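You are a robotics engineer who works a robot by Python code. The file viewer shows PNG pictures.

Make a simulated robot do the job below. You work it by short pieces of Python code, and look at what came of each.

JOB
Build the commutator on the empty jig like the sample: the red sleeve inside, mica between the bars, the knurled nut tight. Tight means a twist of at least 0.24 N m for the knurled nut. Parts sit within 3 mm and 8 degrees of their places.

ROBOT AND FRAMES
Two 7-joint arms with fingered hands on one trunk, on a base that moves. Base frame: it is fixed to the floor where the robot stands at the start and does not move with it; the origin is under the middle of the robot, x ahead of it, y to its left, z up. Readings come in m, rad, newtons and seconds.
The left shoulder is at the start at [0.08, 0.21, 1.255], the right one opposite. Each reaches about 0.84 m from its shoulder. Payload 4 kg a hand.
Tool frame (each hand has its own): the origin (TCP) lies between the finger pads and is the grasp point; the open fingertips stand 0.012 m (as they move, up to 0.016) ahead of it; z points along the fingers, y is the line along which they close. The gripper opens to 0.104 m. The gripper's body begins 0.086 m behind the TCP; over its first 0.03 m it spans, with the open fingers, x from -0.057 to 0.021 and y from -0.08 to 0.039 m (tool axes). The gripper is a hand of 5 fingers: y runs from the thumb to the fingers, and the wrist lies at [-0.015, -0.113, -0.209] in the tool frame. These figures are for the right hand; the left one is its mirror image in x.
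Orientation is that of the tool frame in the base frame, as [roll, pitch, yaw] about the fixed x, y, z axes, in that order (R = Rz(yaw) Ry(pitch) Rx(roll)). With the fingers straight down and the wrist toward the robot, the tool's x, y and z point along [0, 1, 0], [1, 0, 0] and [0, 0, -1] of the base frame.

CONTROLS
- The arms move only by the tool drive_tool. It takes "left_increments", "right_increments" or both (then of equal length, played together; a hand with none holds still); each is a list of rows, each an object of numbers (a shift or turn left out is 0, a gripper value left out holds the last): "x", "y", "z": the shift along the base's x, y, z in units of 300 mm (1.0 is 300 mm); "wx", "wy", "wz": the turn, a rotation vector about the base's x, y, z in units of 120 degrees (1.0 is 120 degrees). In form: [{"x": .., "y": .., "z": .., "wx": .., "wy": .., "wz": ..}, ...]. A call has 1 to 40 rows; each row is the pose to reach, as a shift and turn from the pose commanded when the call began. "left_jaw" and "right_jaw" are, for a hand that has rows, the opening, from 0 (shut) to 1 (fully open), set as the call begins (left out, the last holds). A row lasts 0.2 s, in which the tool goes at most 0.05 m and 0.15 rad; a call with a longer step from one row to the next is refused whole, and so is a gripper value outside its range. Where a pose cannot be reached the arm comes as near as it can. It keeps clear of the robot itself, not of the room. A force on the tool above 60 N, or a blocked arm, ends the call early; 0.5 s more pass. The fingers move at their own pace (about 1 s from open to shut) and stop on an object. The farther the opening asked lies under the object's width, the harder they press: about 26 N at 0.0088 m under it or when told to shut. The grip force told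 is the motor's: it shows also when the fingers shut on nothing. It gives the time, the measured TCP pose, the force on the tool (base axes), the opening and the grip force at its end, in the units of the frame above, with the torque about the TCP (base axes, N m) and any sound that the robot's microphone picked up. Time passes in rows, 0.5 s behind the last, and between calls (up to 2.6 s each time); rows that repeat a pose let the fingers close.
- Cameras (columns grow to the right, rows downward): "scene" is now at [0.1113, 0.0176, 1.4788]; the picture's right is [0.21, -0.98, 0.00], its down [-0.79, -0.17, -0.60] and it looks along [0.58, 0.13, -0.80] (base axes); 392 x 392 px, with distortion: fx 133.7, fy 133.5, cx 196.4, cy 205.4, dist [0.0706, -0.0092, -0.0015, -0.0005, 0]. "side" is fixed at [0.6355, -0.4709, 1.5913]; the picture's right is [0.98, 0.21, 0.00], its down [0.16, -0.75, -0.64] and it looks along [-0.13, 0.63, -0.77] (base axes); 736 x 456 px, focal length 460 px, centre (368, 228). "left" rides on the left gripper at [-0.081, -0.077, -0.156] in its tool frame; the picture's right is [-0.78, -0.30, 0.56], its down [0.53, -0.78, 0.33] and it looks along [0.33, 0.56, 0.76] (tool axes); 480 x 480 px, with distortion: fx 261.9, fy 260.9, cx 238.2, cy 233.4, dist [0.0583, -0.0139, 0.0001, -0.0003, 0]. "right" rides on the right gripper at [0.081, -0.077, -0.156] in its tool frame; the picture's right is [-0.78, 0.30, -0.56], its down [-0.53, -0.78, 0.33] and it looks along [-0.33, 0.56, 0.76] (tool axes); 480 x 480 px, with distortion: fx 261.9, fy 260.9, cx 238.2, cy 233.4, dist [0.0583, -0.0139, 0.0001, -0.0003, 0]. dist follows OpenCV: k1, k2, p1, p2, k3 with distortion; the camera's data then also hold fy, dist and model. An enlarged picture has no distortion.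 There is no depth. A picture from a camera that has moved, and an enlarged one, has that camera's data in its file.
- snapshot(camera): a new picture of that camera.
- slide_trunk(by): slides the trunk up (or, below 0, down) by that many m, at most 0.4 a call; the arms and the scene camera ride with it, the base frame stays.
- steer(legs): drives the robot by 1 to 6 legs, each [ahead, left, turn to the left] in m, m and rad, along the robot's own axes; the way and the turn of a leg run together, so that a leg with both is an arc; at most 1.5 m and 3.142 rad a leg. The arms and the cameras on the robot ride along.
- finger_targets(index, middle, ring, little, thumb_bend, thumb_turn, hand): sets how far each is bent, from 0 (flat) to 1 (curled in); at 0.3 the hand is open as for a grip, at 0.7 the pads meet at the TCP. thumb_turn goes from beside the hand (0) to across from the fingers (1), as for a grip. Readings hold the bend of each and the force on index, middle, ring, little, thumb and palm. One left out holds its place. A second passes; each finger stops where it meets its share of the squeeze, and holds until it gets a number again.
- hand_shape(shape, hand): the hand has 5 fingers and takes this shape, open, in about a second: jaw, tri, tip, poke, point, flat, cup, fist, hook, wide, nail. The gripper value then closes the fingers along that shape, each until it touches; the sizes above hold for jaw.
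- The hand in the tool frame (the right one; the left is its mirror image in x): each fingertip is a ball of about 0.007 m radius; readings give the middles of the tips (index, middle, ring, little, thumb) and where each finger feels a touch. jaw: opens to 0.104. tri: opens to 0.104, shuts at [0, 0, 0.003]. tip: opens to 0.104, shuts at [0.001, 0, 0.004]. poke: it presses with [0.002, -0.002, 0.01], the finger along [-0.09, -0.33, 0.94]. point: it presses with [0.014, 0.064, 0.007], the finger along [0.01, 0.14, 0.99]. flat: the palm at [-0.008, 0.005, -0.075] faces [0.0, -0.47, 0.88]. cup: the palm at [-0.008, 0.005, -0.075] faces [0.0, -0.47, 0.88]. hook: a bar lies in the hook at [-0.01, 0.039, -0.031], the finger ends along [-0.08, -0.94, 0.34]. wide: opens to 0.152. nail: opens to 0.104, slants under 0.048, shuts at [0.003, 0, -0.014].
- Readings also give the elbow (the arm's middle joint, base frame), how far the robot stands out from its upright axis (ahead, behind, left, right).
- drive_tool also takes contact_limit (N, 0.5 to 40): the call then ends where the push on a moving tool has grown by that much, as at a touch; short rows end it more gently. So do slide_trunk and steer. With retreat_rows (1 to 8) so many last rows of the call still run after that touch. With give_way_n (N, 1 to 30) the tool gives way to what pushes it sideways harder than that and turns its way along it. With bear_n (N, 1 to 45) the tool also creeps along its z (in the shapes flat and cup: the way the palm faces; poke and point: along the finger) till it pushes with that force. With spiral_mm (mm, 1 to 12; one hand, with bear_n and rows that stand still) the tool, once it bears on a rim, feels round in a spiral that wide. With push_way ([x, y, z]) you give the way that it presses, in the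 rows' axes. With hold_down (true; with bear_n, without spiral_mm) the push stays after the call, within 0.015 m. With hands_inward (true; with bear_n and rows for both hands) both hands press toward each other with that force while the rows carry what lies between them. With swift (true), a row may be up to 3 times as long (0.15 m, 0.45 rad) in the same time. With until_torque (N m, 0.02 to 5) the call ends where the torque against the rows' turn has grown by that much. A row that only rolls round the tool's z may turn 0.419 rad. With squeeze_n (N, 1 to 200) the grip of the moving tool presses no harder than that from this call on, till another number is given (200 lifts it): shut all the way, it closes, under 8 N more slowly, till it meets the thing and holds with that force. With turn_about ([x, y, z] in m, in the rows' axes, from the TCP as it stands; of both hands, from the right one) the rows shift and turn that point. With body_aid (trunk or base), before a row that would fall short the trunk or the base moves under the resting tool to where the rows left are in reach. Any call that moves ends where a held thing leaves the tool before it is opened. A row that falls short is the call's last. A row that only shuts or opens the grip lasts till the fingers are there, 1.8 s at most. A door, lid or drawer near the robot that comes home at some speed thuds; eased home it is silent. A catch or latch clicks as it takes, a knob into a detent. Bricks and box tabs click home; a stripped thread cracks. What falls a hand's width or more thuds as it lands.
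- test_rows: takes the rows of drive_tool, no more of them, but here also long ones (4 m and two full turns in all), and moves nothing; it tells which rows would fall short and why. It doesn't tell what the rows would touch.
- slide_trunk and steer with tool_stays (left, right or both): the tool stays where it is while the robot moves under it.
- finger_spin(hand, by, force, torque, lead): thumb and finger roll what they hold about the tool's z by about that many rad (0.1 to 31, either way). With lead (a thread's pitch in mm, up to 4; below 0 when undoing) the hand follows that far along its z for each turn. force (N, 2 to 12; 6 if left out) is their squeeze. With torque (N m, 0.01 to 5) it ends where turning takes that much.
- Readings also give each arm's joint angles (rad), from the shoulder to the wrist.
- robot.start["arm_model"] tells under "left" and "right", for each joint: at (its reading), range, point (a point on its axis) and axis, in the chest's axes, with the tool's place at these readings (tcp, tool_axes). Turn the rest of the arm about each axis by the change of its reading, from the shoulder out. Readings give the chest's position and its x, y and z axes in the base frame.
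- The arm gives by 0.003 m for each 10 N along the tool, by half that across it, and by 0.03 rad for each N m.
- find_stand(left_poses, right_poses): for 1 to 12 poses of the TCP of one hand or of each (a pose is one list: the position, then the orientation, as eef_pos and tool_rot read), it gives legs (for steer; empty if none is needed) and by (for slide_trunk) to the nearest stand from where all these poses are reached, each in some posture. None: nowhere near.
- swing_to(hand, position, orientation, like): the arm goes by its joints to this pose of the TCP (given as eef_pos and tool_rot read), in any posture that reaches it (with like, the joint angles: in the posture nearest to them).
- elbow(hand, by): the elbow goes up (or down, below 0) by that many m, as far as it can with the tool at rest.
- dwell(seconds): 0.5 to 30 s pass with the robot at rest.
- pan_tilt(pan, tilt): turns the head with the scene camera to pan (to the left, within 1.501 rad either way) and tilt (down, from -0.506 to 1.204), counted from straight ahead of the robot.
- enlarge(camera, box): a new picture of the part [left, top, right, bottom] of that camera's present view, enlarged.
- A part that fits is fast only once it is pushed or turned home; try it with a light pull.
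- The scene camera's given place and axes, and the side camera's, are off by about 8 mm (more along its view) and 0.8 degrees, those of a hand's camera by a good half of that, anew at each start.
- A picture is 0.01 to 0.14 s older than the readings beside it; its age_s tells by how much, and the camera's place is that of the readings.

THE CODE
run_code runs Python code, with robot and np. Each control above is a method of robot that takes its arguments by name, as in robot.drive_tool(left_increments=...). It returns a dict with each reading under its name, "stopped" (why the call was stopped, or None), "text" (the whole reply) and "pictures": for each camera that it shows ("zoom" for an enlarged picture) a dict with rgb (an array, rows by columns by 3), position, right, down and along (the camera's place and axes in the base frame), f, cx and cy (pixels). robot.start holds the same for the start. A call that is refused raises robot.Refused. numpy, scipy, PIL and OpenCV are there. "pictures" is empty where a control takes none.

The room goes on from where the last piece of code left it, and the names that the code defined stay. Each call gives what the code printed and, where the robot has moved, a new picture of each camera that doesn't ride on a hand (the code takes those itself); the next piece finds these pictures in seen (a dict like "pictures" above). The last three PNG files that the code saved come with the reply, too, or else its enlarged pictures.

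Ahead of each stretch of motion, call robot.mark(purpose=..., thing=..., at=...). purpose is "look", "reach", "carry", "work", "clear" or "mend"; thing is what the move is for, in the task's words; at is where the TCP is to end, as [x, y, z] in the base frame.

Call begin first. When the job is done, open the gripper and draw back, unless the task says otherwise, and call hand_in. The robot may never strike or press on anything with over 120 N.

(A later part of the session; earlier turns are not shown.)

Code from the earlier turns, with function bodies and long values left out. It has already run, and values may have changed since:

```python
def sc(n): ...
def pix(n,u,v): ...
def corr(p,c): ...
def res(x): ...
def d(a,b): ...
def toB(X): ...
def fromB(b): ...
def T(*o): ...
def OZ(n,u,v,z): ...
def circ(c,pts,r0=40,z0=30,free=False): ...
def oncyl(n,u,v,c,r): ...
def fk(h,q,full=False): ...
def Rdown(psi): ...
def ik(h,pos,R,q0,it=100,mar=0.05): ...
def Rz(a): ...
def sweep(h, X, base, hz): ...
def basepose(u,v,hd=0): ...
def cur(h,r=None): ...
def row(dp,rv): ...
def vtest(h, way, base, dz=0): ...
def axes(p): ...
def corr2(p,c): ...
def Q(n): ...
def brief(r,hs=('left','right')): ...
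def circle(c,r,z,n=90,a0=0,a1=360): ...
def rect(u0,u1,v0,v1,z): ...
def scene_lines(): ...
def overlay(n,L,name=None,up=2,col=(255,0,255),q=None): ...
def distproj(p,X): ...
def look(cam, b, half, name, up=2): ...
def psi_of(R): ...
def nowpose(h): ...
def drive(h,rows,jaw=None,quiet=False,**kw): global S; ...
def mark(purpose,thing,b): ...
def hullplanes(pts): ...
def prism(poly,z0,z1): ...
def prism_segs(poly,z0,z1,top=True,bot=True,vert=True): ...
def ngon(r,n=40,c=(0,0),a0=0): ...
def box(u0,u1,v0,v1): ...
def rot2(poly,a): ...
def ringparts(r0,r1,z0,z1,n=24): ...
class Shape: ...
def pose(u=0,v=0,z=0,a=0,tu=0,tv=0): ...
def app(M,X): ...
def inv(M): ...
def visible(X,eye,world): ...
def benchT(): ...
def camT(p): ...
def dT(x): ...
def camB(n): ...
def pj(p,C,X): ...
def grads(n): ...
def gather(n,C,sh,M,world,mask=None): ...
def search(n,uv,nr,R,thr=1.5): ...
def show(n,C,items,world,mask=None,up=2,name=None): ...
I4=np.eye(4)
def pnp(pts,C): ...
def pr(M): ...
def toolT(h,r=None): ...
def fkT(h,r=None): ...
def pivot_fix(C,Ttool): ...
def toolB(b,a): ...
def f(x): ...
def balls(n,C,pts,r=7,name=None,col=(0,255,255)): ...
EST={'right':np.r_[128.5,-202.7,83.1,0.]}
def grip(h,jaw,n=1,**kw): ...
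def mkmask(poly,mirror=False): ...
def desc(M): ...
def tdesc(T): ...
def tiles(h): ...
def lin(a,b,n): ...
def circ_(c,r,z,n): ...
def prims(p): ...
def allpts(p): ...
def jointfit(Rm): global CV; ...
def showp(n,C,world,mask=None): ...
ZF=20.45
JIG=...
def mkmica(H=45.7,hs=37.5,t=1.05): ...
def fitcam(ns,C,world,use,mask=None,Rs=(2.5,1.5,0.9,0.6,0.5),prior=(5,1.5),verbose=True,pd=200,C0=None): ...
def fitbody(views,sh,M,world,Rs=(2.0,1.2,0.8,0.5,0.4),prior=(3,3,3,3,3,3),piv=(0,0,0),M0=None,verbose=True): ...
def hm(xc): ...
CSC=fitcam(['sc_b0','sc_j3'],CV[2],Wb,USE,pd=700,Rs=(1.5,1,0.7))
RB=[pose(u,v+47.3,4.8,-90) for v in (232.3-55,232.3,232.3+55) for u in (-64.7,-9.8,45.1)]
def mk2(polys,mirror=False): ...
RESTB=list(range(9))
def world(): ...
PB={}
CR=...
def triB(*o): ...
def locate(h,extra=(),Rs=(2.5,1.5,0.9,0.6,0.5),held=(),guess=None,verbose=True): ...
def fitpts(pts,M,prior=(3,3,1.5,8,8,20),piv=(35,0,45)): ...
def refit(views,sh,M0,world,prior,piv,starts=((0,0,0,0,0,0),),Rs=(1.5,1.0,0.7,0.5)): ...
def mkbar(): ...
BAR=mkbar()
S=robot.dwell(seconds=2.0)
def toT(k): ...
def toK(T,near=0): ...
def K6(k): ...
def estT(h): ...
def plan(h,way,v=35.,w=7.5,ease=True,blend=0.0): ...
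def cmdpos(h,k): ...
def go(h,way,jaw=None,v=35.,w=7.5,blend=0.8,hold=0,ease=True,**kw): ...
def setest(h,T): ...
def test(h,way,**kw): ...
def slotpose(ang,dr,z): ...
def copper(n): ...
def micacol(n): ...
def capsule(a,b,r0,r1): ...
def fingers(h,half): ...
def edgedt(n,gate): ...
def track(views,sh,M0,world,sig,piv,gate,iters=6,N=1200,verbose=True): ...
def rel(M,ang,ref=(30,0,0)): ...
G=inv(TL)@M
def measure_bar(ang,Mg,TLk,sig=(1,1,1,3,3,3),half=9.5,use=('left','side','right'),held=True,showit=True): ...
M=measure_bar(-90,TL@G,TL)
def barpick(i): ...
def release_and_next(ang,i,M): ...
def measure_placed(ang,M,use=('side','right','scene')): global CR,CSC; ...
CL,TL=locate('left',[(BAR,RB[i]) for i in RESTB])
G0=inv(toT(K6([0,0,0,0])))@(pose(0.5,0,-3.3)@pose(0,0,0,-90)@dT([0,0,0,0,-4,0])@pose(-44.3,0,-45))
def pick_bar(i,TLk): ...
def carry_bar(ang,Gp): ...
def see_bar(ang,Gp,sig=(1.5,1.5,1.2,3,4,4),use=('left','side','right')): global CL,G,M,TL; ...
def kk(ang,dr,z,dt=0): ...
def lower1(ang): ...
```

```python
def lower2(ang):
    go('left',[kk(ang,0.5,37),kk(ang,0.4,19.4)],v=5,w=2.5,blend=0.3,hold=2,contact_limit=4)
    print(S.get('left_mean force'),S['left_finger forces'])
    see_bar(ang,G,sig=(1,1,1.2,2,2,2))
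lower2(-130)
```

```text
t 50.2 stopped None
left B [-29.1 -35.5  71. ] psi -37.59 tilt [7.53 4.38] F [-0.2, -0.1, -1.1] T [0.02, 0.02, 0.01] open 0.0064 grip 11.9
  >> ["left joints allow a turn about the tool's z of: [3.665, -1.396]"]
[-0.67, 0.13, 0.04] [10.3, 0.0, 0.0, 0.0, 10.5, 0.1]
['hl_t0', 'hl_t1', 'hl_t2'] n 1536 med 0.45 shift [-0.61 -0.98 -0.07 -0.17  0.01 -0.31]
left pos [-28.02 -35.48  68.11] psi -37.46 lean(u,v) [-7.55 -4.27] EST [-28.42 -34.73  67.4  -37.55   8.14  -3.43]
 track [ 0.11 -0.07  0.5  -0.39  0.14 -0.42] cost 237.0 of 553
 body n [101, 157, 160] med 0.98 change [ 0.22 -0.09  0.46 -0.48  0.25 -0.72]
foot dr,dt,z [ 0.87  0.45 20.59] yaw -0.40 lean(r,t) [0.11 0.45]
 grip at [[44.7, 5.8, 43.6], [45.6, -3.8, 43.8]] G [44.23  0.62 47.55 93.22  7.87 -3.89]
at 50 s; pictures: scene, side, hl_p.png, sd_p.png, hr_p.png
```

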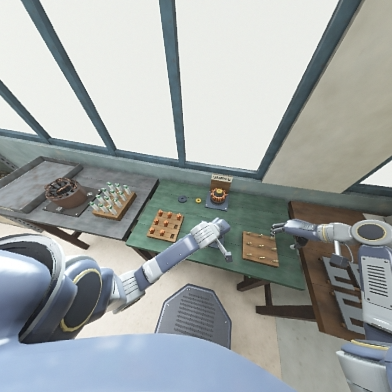

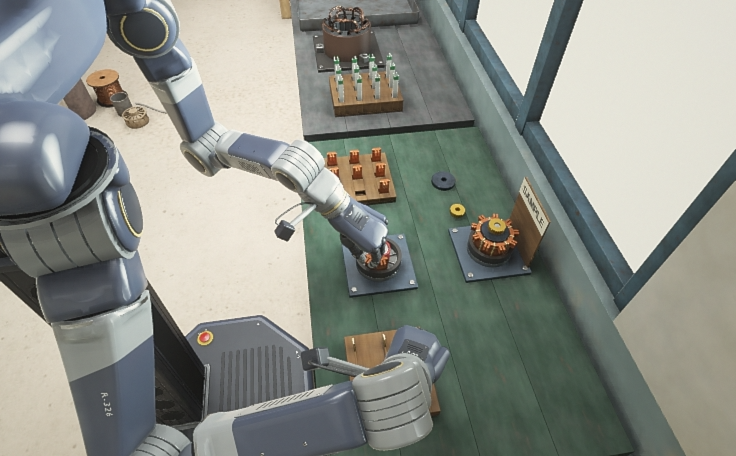

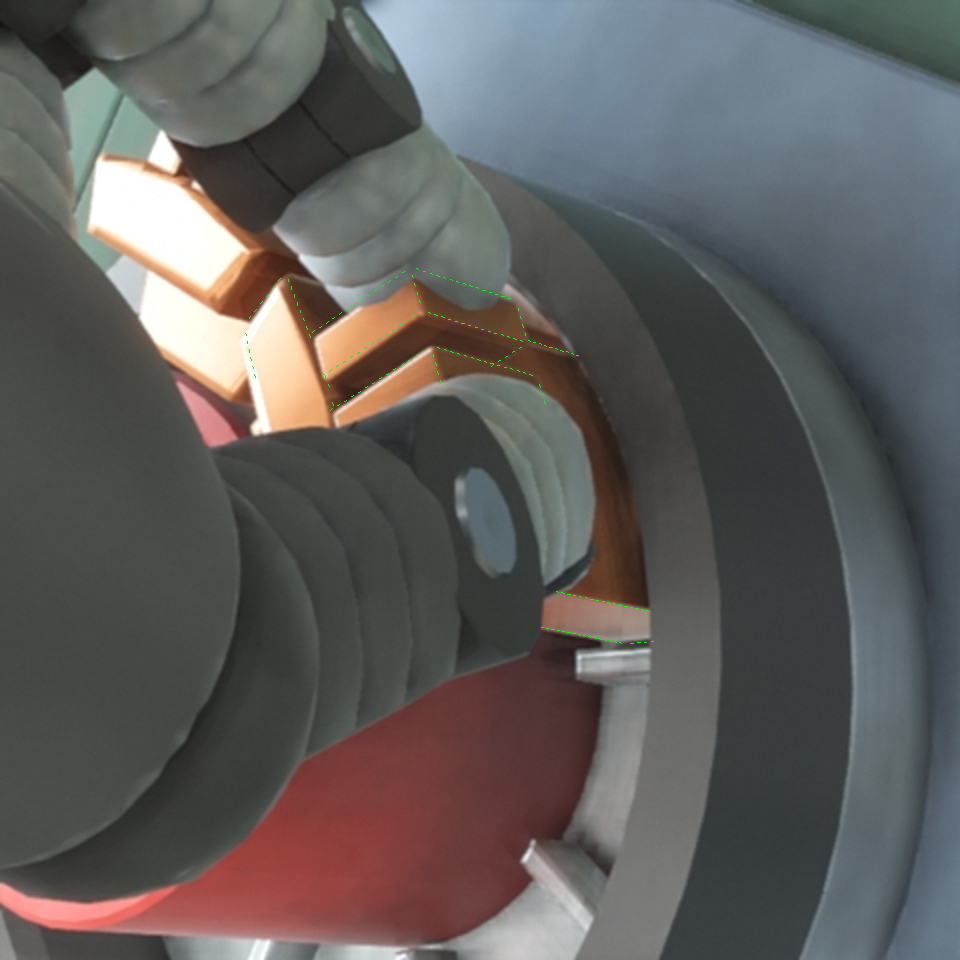

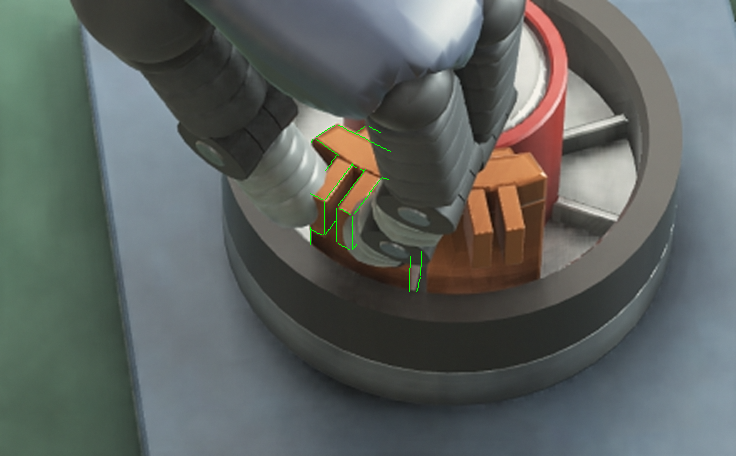

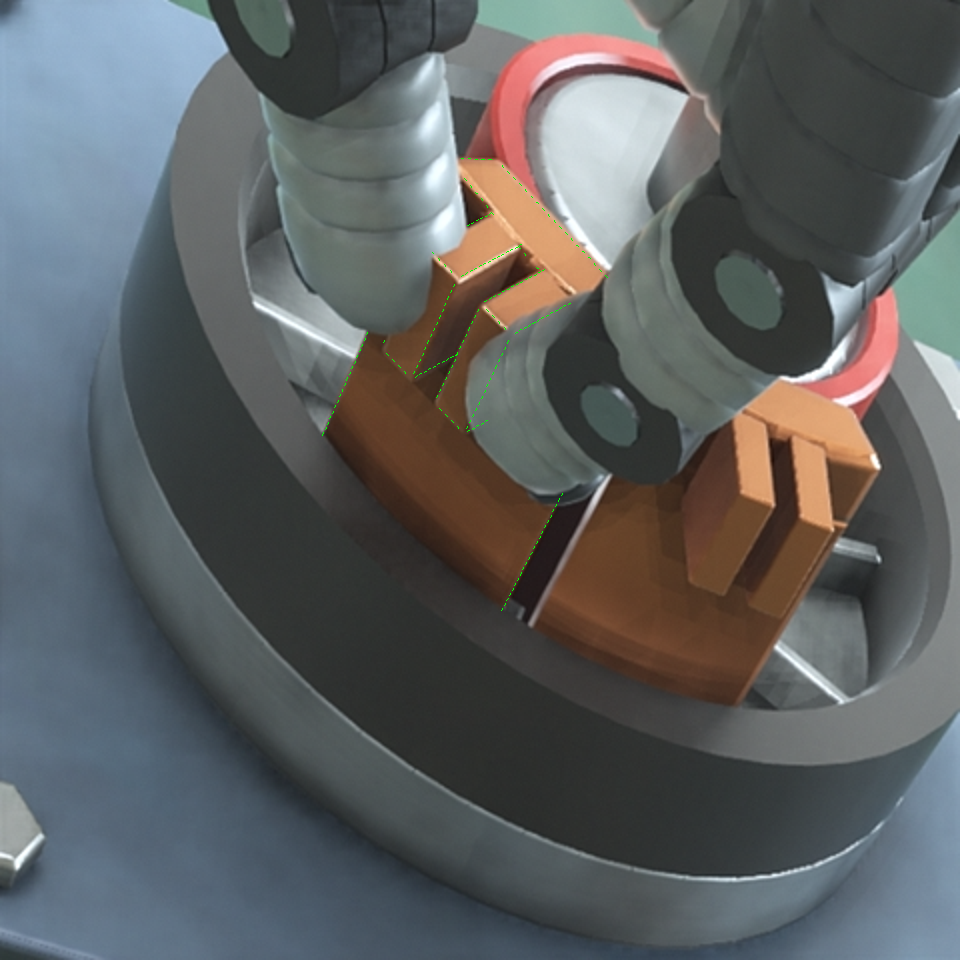

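```python
G0=inv(toT(K6([44.3,0.3,48.3,91.5,8,-2.8])))
def release_and_next(ang,i):
    p=barpick(i);k=EST['left'].copy()
    up=k.copy();up[2]+=22;up2=k.copy();up2[2]=118
    way=[up,up2,[p[0],p[1]-5,112,0,0,0],[p[0],p[1],72,0,0,0]]
    n_,t_=test('left',way,v=34,blend=0.9)
    if 'every row' not in t_: print(t_);raise SystemExit
    mark('clear','bar',k[:3]+[0,0,22])
    grip('left',0.17,n=2,quiet=True)
    mark('reach','bar',p)
    go('left',way,v=34,blend=0.9)
def carry_bar(ang,Gp):
    d_=(ang+90+180)%360-180
    k=toK(slotpose(ang,3,76)@inv(Gp),d_);e=EST['left']
    up=k.copy();up[2]=150;mid=(e+up)/2;mid[2]=150
    way=[np.r_[e[:2],72,e[3:]],np.r_[e[:2],122,e[3:]],mid,up,k]
    n_,t_=test('left',way,v=30,blend=0.9)
    if 'every row' not in t_: print(t_);raise SystemExit
    mark('carry','bar',toK(slotpose(ang,0,ZF)@inv(Gp),d_)[:3])
    go('left',way,v=30,blend=0.9,hold=1)
def measure_placed(ang,M,use=('side','right','scene'),showit=False):
    global CSC
    look('scene',[0,0,40],85,'sc_j3');CSC=fitcam(['sc_j3'],CSC,world()+[(BAR,M)],[(JIG,I4)],pd=700,Rs=(1.5,1,0.7),prior=(2,0.05),verbose=False)
    PB[ang]=measure_bar(ang,slotpose(ang,0.5,ZF),None,sig=(0.8,0.8,0.6,1,1,2),use=use,showit=showit)
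def fetch(prev,i,ang):
    global CL,TL
    release_and_next(prev,i);measure_placed(prev,M)
    CL,TL=locate('left',[(BAR,RB[j]) for j in RESTB])
    assert np.linalg.norm(TL[:3,3]-EST['left'][:3])<4
    pick_bar(i,TL);assert 0.004<S['left_opening']<0.011
    carry_bar(ang,G0);see_bar(ang,G0)
fetch(-130,2,-170)
```

```text
fingers [0.0, 0.1, 0.0, 0.0, 0.0, 0.1] tips [[0.5, 16.9, 4.3], [8.0, -3.7, -49.8], [0.0, -15.9, 3.1]]
t 54.4 stopped None
left B [ 43.  183.1  74.2] psi 0.07 tilt [0.15 0.11] F [-0.7, -0.2, -0.1] T [0.04, 0.02, 0.03] open 0.0184 grip 0.0
  >> ["left joints allow a turn about the tool's z of: [3.665, -1.396]"]
 track [-0.02  0.63 -0.36 -0.32  1.    1.48] cost 151.0 of 693
 body n [381, 288, 318] med 0.86 change [-0.04  0.64 -0.26 -0.37  0.68  1.5 ]
foot dr,dt,z [-0.06 -0.03 20.37] yaw 1.50 lean(r,t) [0.68 0.38]
['hl_t0', 'hl_t1', 'hl_t2'] n 2742 med 0.69 shift [-1.03  0.99 -0.63  0.22 -0.15 -0.06]
left pos [ 44.24 181.53  72.6 ] psi -0.03 lean(u,v) [-0.27 -0.02] EST [ 45.  180.4  72.    0.    0.    0. ]
tips [[0.5, 16.9, 4.3], [0.0, -15.9, 3.1]]
t 57.0 stopped None
left B [ 44.7 180.5  55.7] psi 0.01 tilt [-0.44  0.17] F [-0.2, -1.2, 0.0] T [0.01, 0.01, -0.02] open 0.0065 grip 11.8
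  >> ["left joints allow a turn about the tool's z of: [3.491, -1.396]"]
  fingers [11.3, 0.0, 0.0, 0.0, 11.1, 0.0] tips [[-0.8, 8.6, 3.7], [7.9, -4.3, -53.2], [0.0, -11.4, 2.9]]
[[-0.0004, 0.0054, 0.0037], None, None, None, [0.0002, -0.005, 0.0028]]
t 60.6 stopped None
left B [-47.6  -7.7 125. ] psi -78.55 tilt [ 8.58 -0.64] F [0.4, 0.0, -1.4] T [0.0, 0.02, -0.03] open 0.0064 grip 12.5
  >> ["left joints allow a turn about the tool's z of: [3.316, -1.92]"]
['hl_t0', 'hl_t1', 'hl_t2'] n 2577 med 0.62 shift [ 1.02 -0.36  1.37 -0.21 -0.1   0.15]
left pos [-46.68  -9.32 122.91] psi -78.64 lean(u,v) [-8.55  0.95] EST [-46.53  -8.51 124.3  -78.5    8.    -2.8 ]
 track [-1.19 -0.24  1.5   1.01 -0.44 -0.35] cost 336.0 of 789
 body n [208, 180, 220] med 0.67 change [-1.32 -0.33  1.66  1.16 -0.56 -0.84]
foot dr,dt,z [ 2.24  1.42 76.2 ] yaw -0.78 lean(r,t) [-0.36 -1.01]
 grip at [[45.3, 6.2, 43.2], [45.2, -4.6, 43.8]] G [45.63  0.68 46.61 92.25  8.6  -1.65]
at 61 s; pictures: scene, side, hl_p.png, sd_p.png, hr_p.png
```

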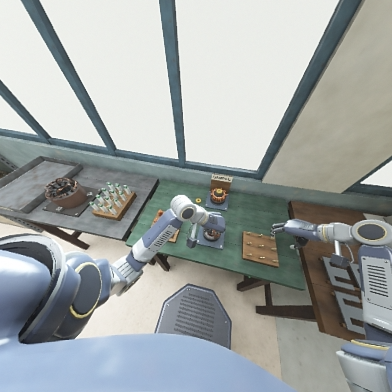

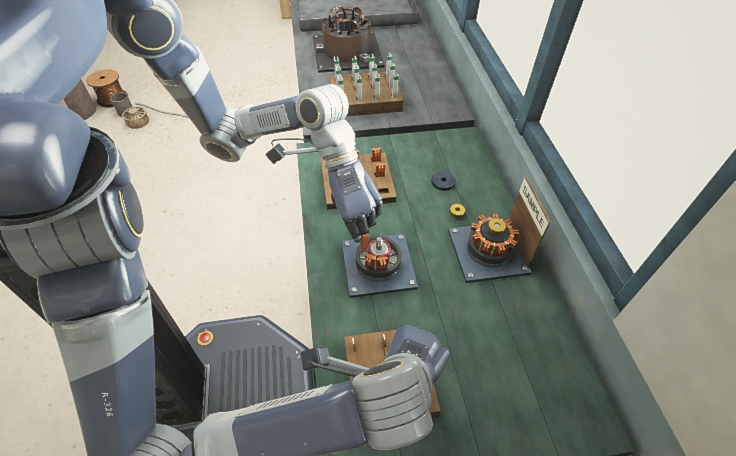

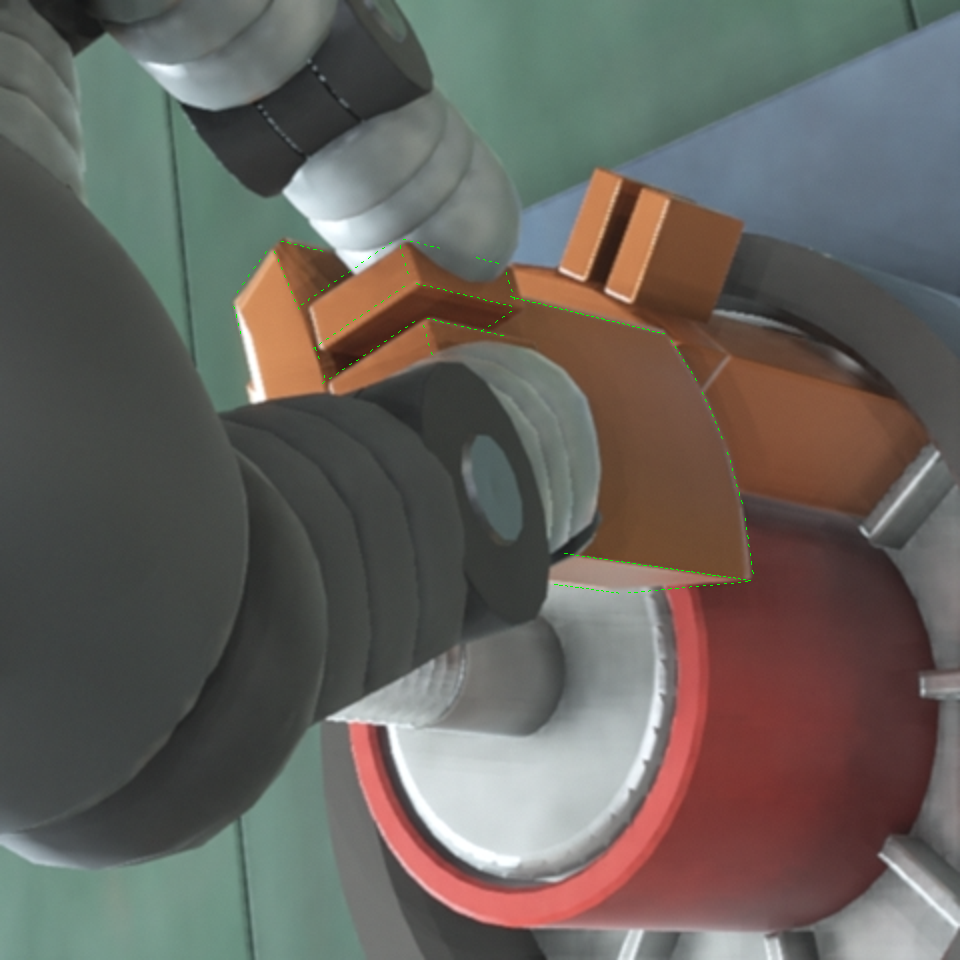

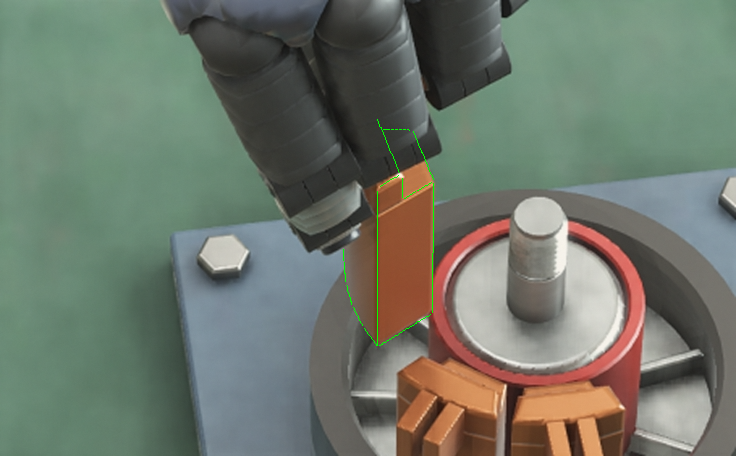

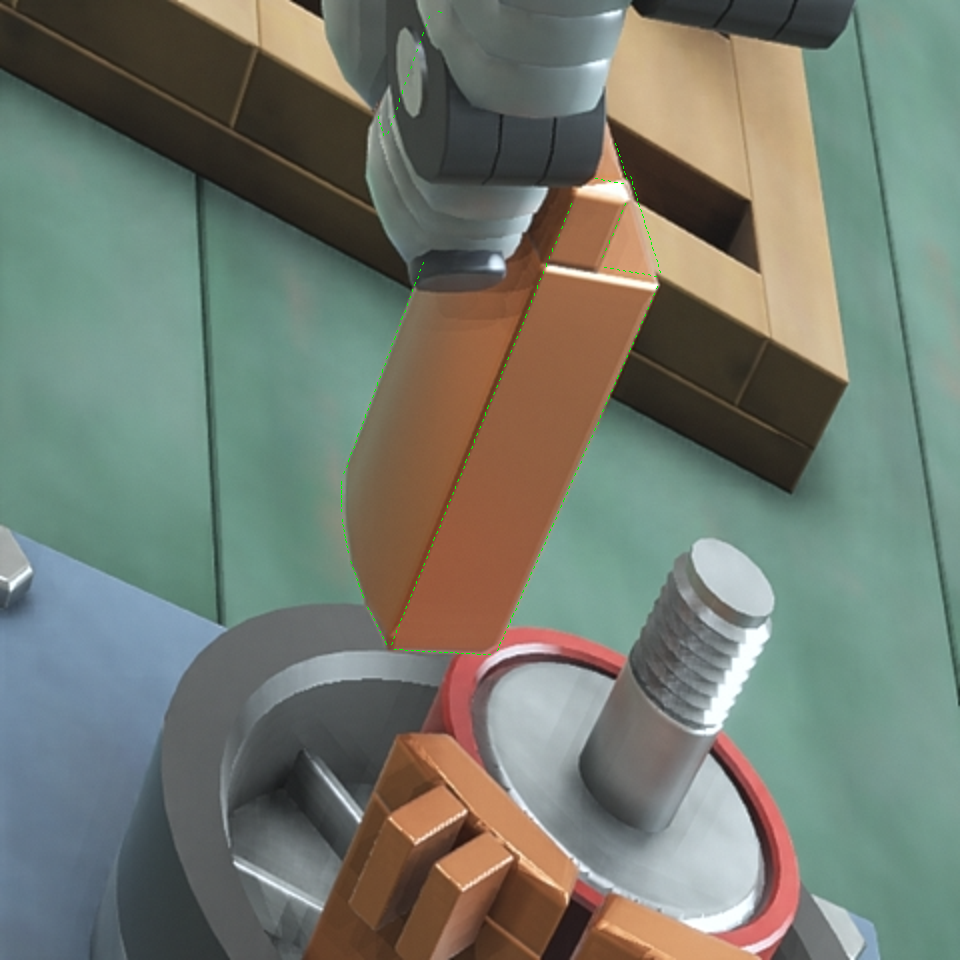

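```python
def relv(M,ang):
    A=inv(pose(0,0,0,ang))@M;z=A[:3,2];return np.r_[app(A,[30,0,0])-[30,0,0],np.degrees(np.arctan2(A[1,0],A[0,0])),np.degrees(z[:2])]
def seat(ang):
    lower1(ang);r=relv(M,ang)
    assert not S['stopped'] and abs(r[1])<2 and abs(r[3])<5 and abs(r[2]-42)<3
    lower2(ang)
seat(-170)
```

```text
t 62.5 stopped None
left B [-47.2  -7.   92.1] psi -78.44 tilt [8.65 0.19] F [-0.7, -0.9, -1.3] T [-0.01, -0.02, 0.03] open 0.0053 grip 12.1
  >> ["left joints allow a turn about the tool's z of: [3.316, -2.094]"]
['hl_t0', 'hl_t1', 'hl_t2'] n 1877 med 0.54 shift [-0.16  0.09 -0.98  0.31  0.08  0.2 ]
left pos [-46.2   -8.35  89.33] psi -78.24 lean(u,v) [-8.71 -0.08] EST [-46.    -8.8   88.61 -77.75   8.6   -1.65]
 track [ 0.27  0.21 -0.46 -1.07  0.47  3.77] cost 211.0 of 671
 body n [217, 155, 199] med 0.86 change [ 0.28  0.27 -0.65 -1.16  0.52  3.7 ]
foot dr,dt,z [ 1.26 -1.86 42.19] yaw 3.33 lean(r,t) [0.46 1.09]
 grip at [[45.6, 5.5, 43.5], [46.1, -4.0, 44.1]] G [45.35  0.28 47.29 88.64  8.07 -2.81]
t 64.5 stopped None
left B [-46.6  -7.6  70.8] psi -81.05 tilt [ 8.27 -1.06] F [-0.5, -0.3, -0.2] T [-0.01, 0.01, 0.02] open 0.0055 grip 11.7
  >> ["left joints allow a turn about the tool's z of: [3.142, -1.222]"]
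[-0.07, -0.28, -0.59] [11.2, 0.1, 0.0, 0.1, 11.2, 0.0]
['hl_t0', 'hl_t1', 'hl_t2'] n 1468 med 0.57 shift [-0.88 -0.47 -0.06 -0.48  0.01 -0.4 ]
left pos [-44.95  -8.59  67.5 ] psi -80.96 lean(u,v) [-8.25  1.33] EST [-45.01  -8.22  66.69 -81.36   8.07  -2.81]
 track [-0.36 -0.03 -0.01 -0.17  0.19 -2.  ] cost 151.0 of 405
 body n [149, 78, 94] med 0.63 change [-0.37  0.15 -0.12 -0.61  0.28 -2.32]
foot dr,dt,z [-0.09  0.33 20.13] yaw -1.73 lean(r,t) [0.17 0.77]
 grip at [[46.5, 5.1, 43.3], [44.9, -4.0, 44.5]] G [45.7   0.17 47.42 91.01  7.8  -3.42]
at 65 s; pictures: scene, side, hl_p.png, sd_p.png, hr_p.png
```

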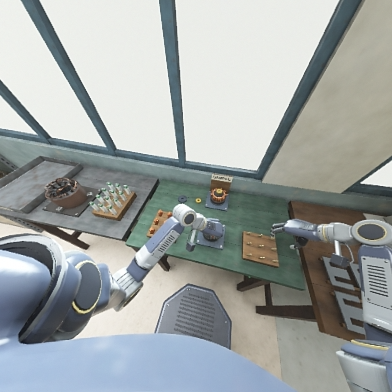

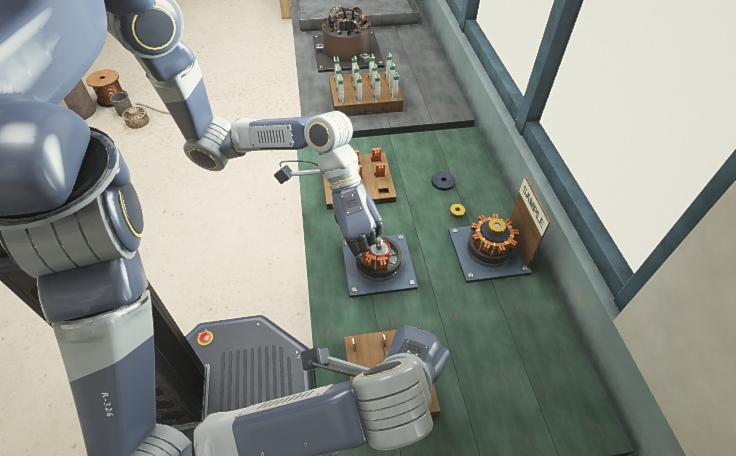

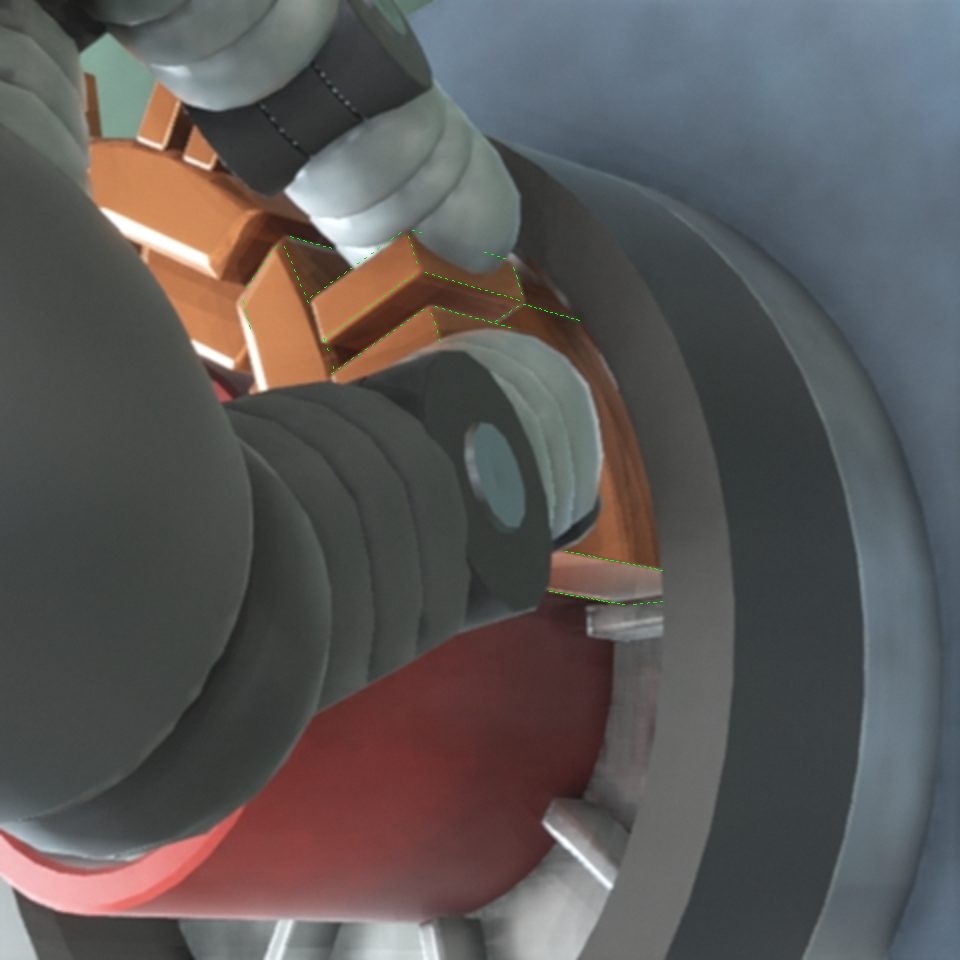

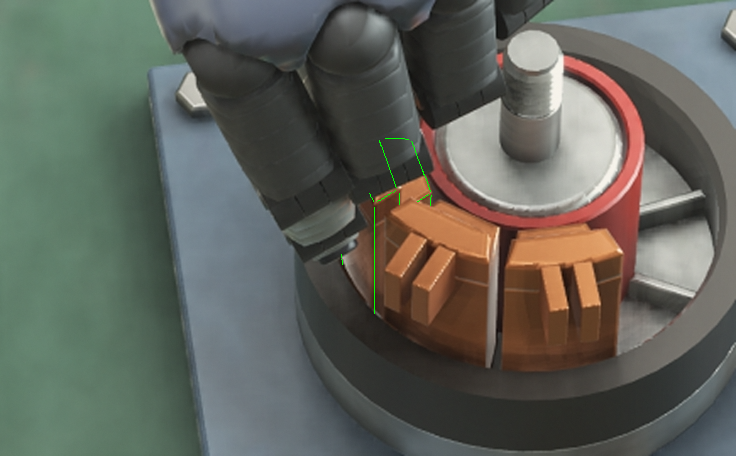

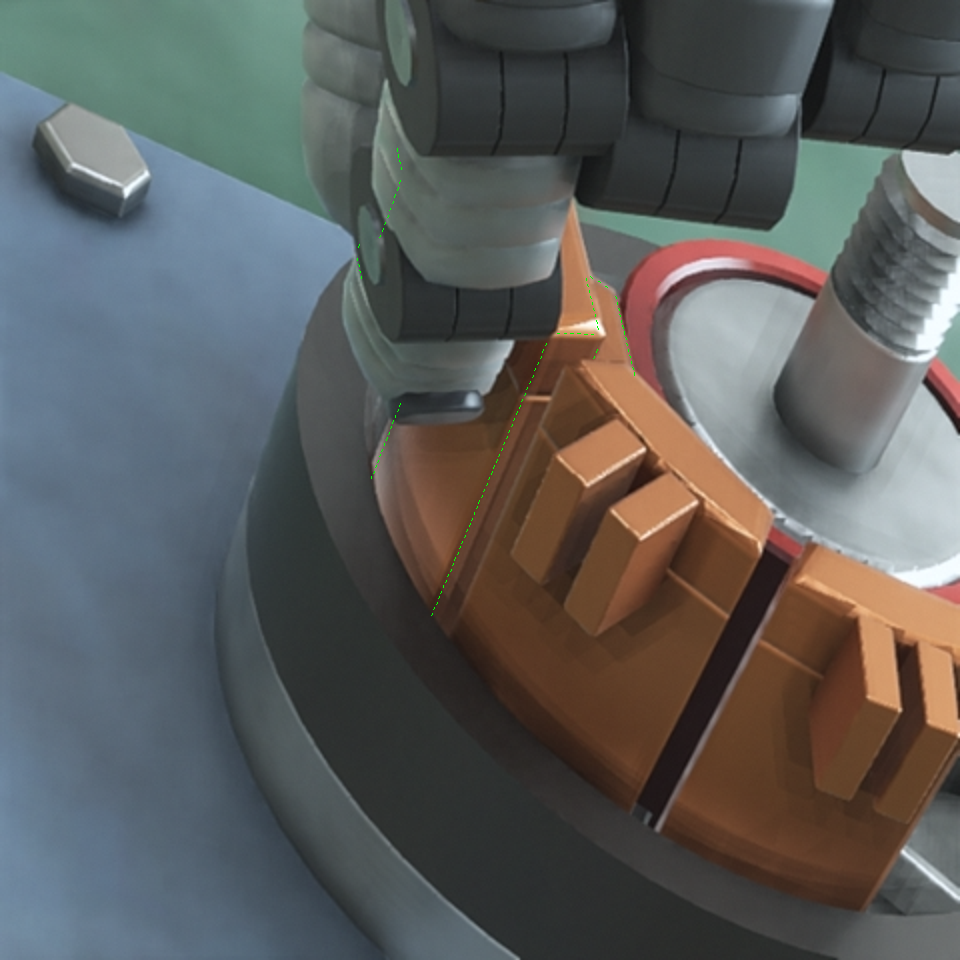

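```python
G0=inv(toT(K6([44.8,0.3,47.8,91.0,8.2,-2.6])))
fetch(-170,3,150)
```

```text
fingers [0.0, 0.0, 0.0, 0.0, 0.1, 0.1] tips [[-0.3, 16.0, 3.8], [8.9, -4.6, -47.9], [0.1, -17.6, 3.4]]
t 69.7 stopped None
left B [-66.2 236.9  73.8] psi -0.39 tilt [-0.2   0.52] F [-0.6, 0.2, 0.6] T [-0.02, -0.01, 0.05] open 0.0176 grip 0.0
  >> ["left joints allow a turn about the tool's z of: [4.014, -1.92]"]
 track [-0.31 -0.17 -0.32 -0.4  -0.06 -1.82] cost 158.0 of 637
 body n [293, 278, 309] med 0.93 change [-0.31 -0.2  -0.29 -0.18 -0.1  -1.81]
foot dr,dt,z [ 0.27  0.09 20.13] yaw -1.81 lean(r,t) [-0.09  0.18]
['hl_t0', 'hl_t1', 'hl_t2'] n 1812 med 0.61 shift [ 0.13 -0.66  0.48  0.07  0.    0.39]
left pos [-63.79 235.01  71.86] psi -0.34 lean(u,v) [ 0.08 -0.19] EST [-64.6 235.1  72.    0.    0.    0. ]
tips [[-0.3, 16.0, 3.8], [0.1, -17.6, 3.4]]
t 72.2 stopped None
left B [-66.3 236.9  56.4] psi 0.12 tilt [-0.32 -0.12] F [0.2, 1.0, 0.0] T [0.01, -0.01, 0.02] open 0.0039 grip 12.1
  >> ["left joints allow a turn about the tool's z of: [4.014, -1.92]"]
  fingers [12.0, 0.0, 0.1, 0.0, 11.9, 0.0] tips [[-1.5, 7.6, 4.1], [9.6, -3.4, -52.3], [-0.1, -10.7, 3.0]]
[[-0.001, 0.0034, 0.0048], None, None, None, [-0.0003, -0.0055, 0.0035]]
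Traceback (most recent call last):
  File "code59", line 3, in <module>
    fetch(-170,3,150)
    ~~~~~^^^^^^^^^^^^
  File "code57", line 31, in fetch
    pick_bar(i,TL);assert 0.004<S['left_opening']<0.011
                          ^^^^^^^^^^^^^^^^^^^^^^^^^^^^^
AssertionError
at 72 s; pictures: scene, side, sd_p.png, hr_p.png, sc_p.png
```

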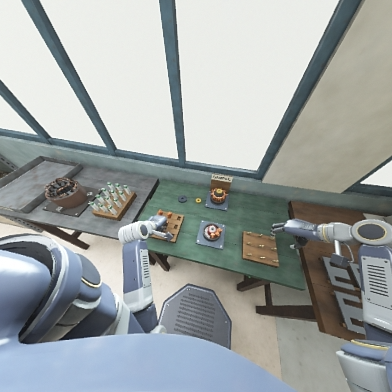

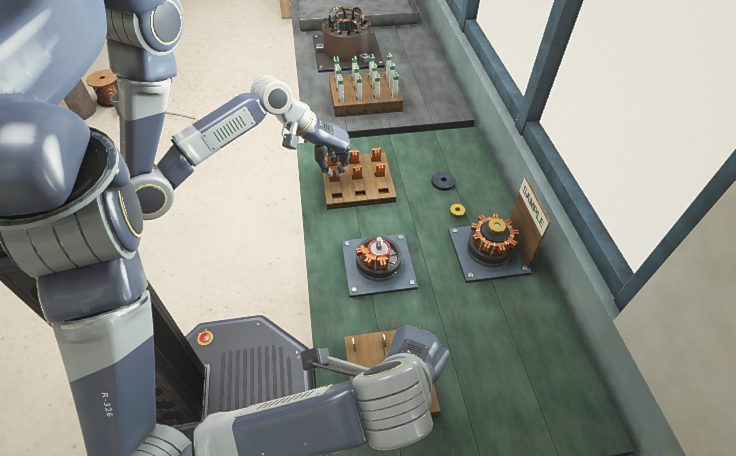

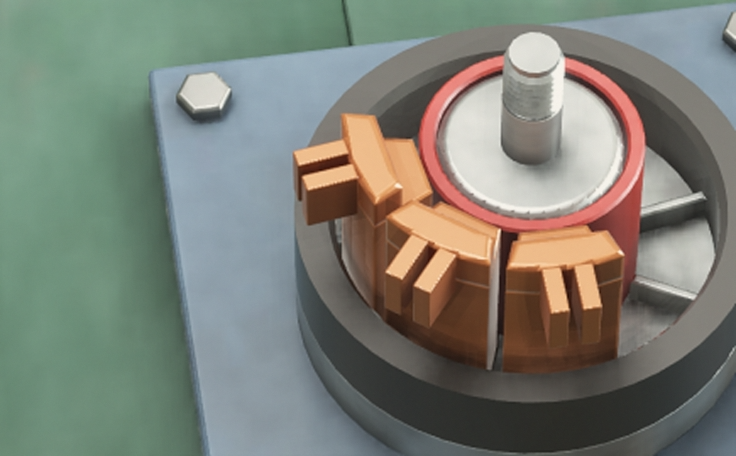

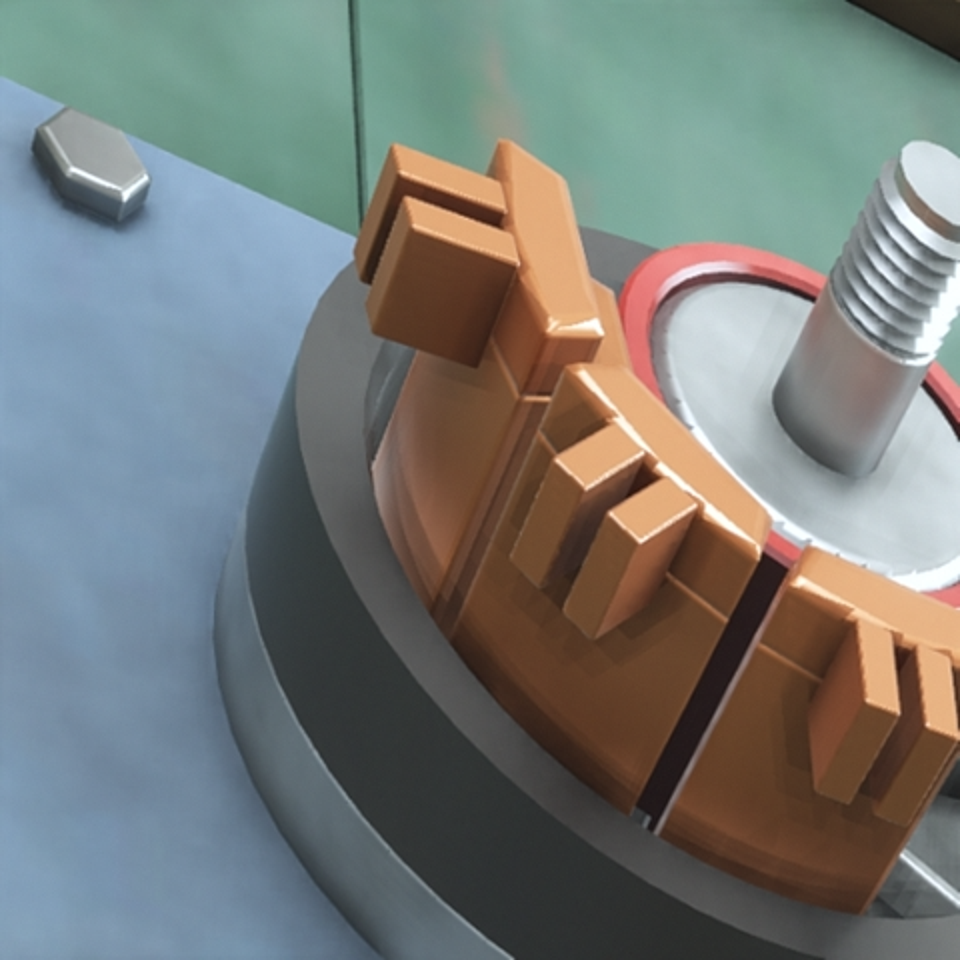

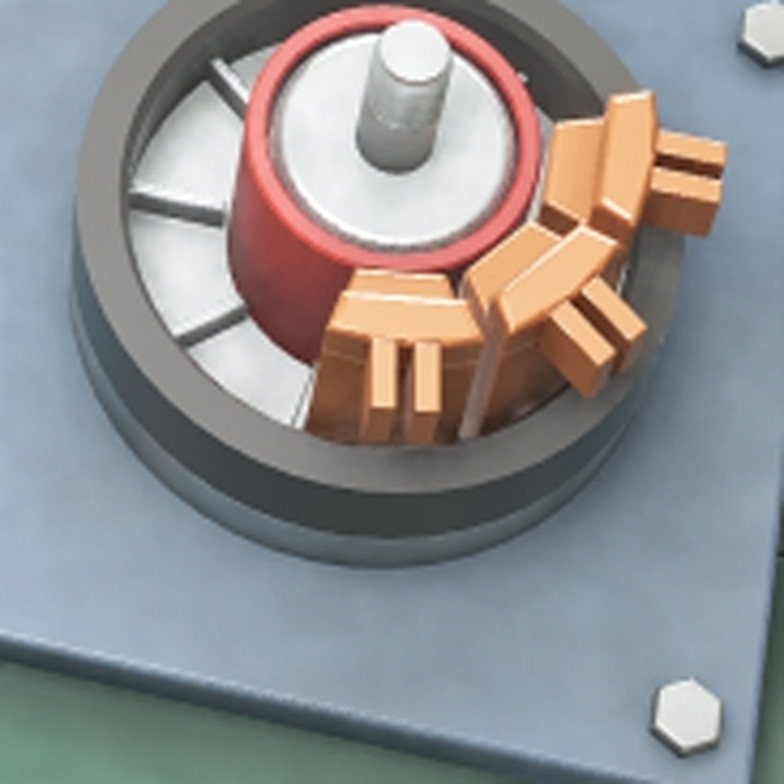

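```python
look('left',[-64.6,240,45],35,'hl_b2');look('side',[-64.6,240,45],45,'sd_b2')
```

```text
at 72 s; pictures: hl_b2.png, sd_b2.png
```

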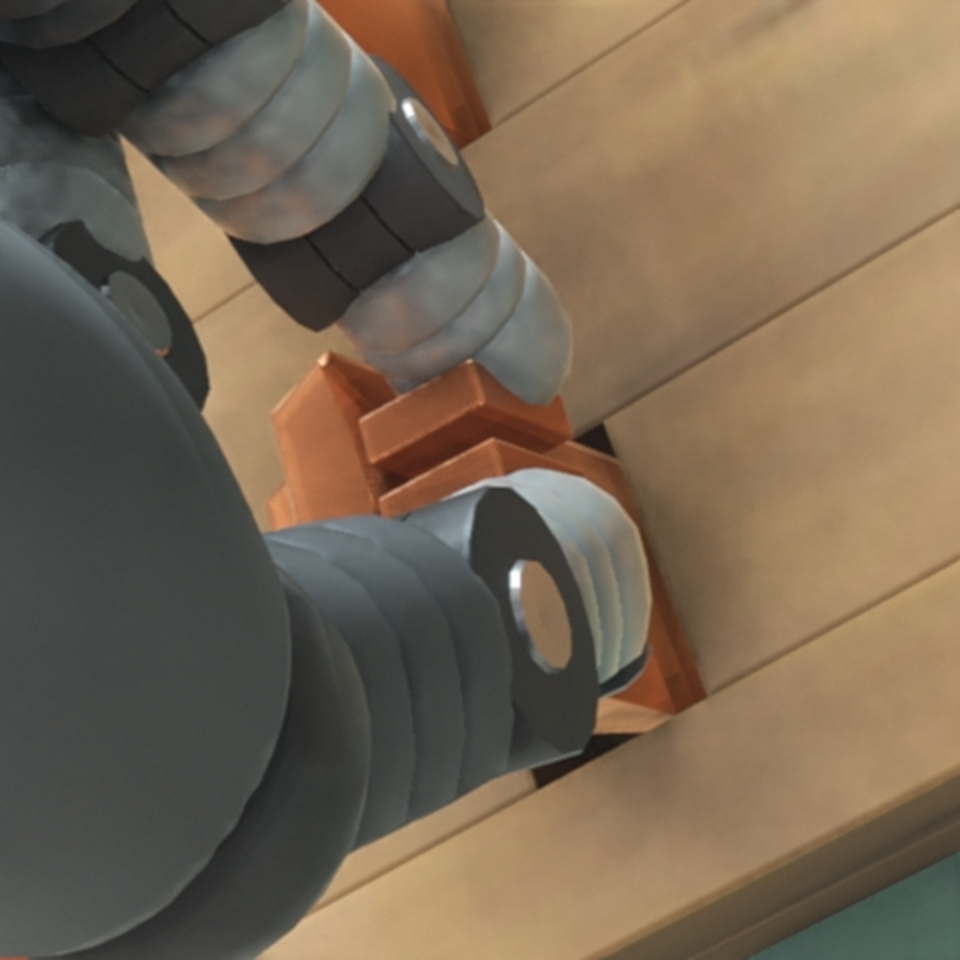

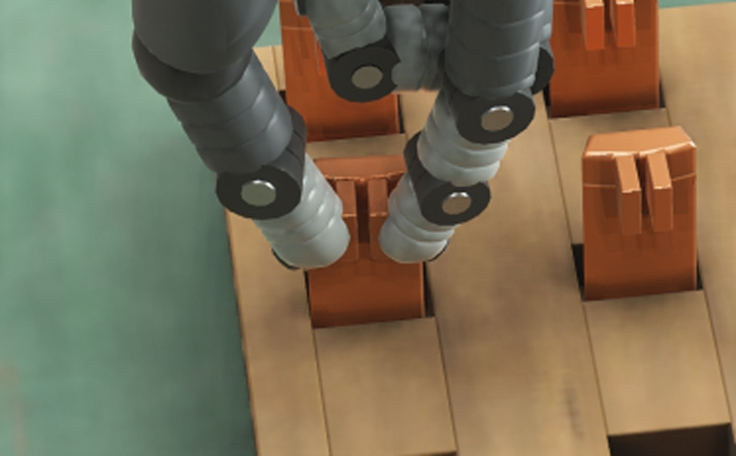

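```python
def barpick(i): return np.array([[-64.6,-9.8,45.0][i%3],[180.1,234.8,289.5][i//3]+0.9,54.6])
def fetch(prev,i,ang):
    global CL,TL
    release_and_next(prev,i);measure_placed(prev,M)
    CL,TL=locate('left',[(BAR,RB[j]) for j in RESTB])
    assert np.linalg.norm(TL[:3,3]-EST['left'][:3])<4
    pick_bar(i,TL);t=S['left_touch'];assert 0.0075<t[0][1]-t[4][1]<0.013
    carry_bar(ang,G0);see_bar(ang,G0)
carry_bar(150,G0);see_bar(150,G0)
```

```text
t 76.8 stopped None
left B [-42.3  25.  127.1] psi -119.06 tilt [ 5.62 -6.37] F [0.9, -0.1, -1.2] T [0.04, 0.02, 0.02] open 0.0029 grip 11.8
  >> ["left joints allow a turn about the tool's z of: [2.443, -2.793]"]
['hl_t0', 'hl_t1', 'hl_t2'] n 1859 med 0.71 shift [ 0.05 -0.44 -1.13  0.44 -0.15 -0.44]
left pos [-42.16  24.28 124.3 ] psi -119.13 lean(u,v) [-5.39  6.6 ] EST [ -41.55   23.64  123.8  -119.      8.2    -2.6 ]
 track [-0.73 -0.9   0.16  1.1   0.06 -2.61] cost 219.0 of 739
 body n [221, 274, 256] med 1.01 change [-0.71 -0.87  0.17  1.07  0.2  -2.58]
foot dr,dt,z [ 3.23  0.84 76.68] yaw -2.54 lean(r,t) [-0.07 -1.67]
 grip at [[46.4, 5.1, 43.3], [44.9, -4.5, 44.1]] G [45.44  1.29 47.61 93.51  8.04 -1.52]
at 77 s; pictures: scene, side, hl_p.png, sd_p.png, hr_p.png
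```

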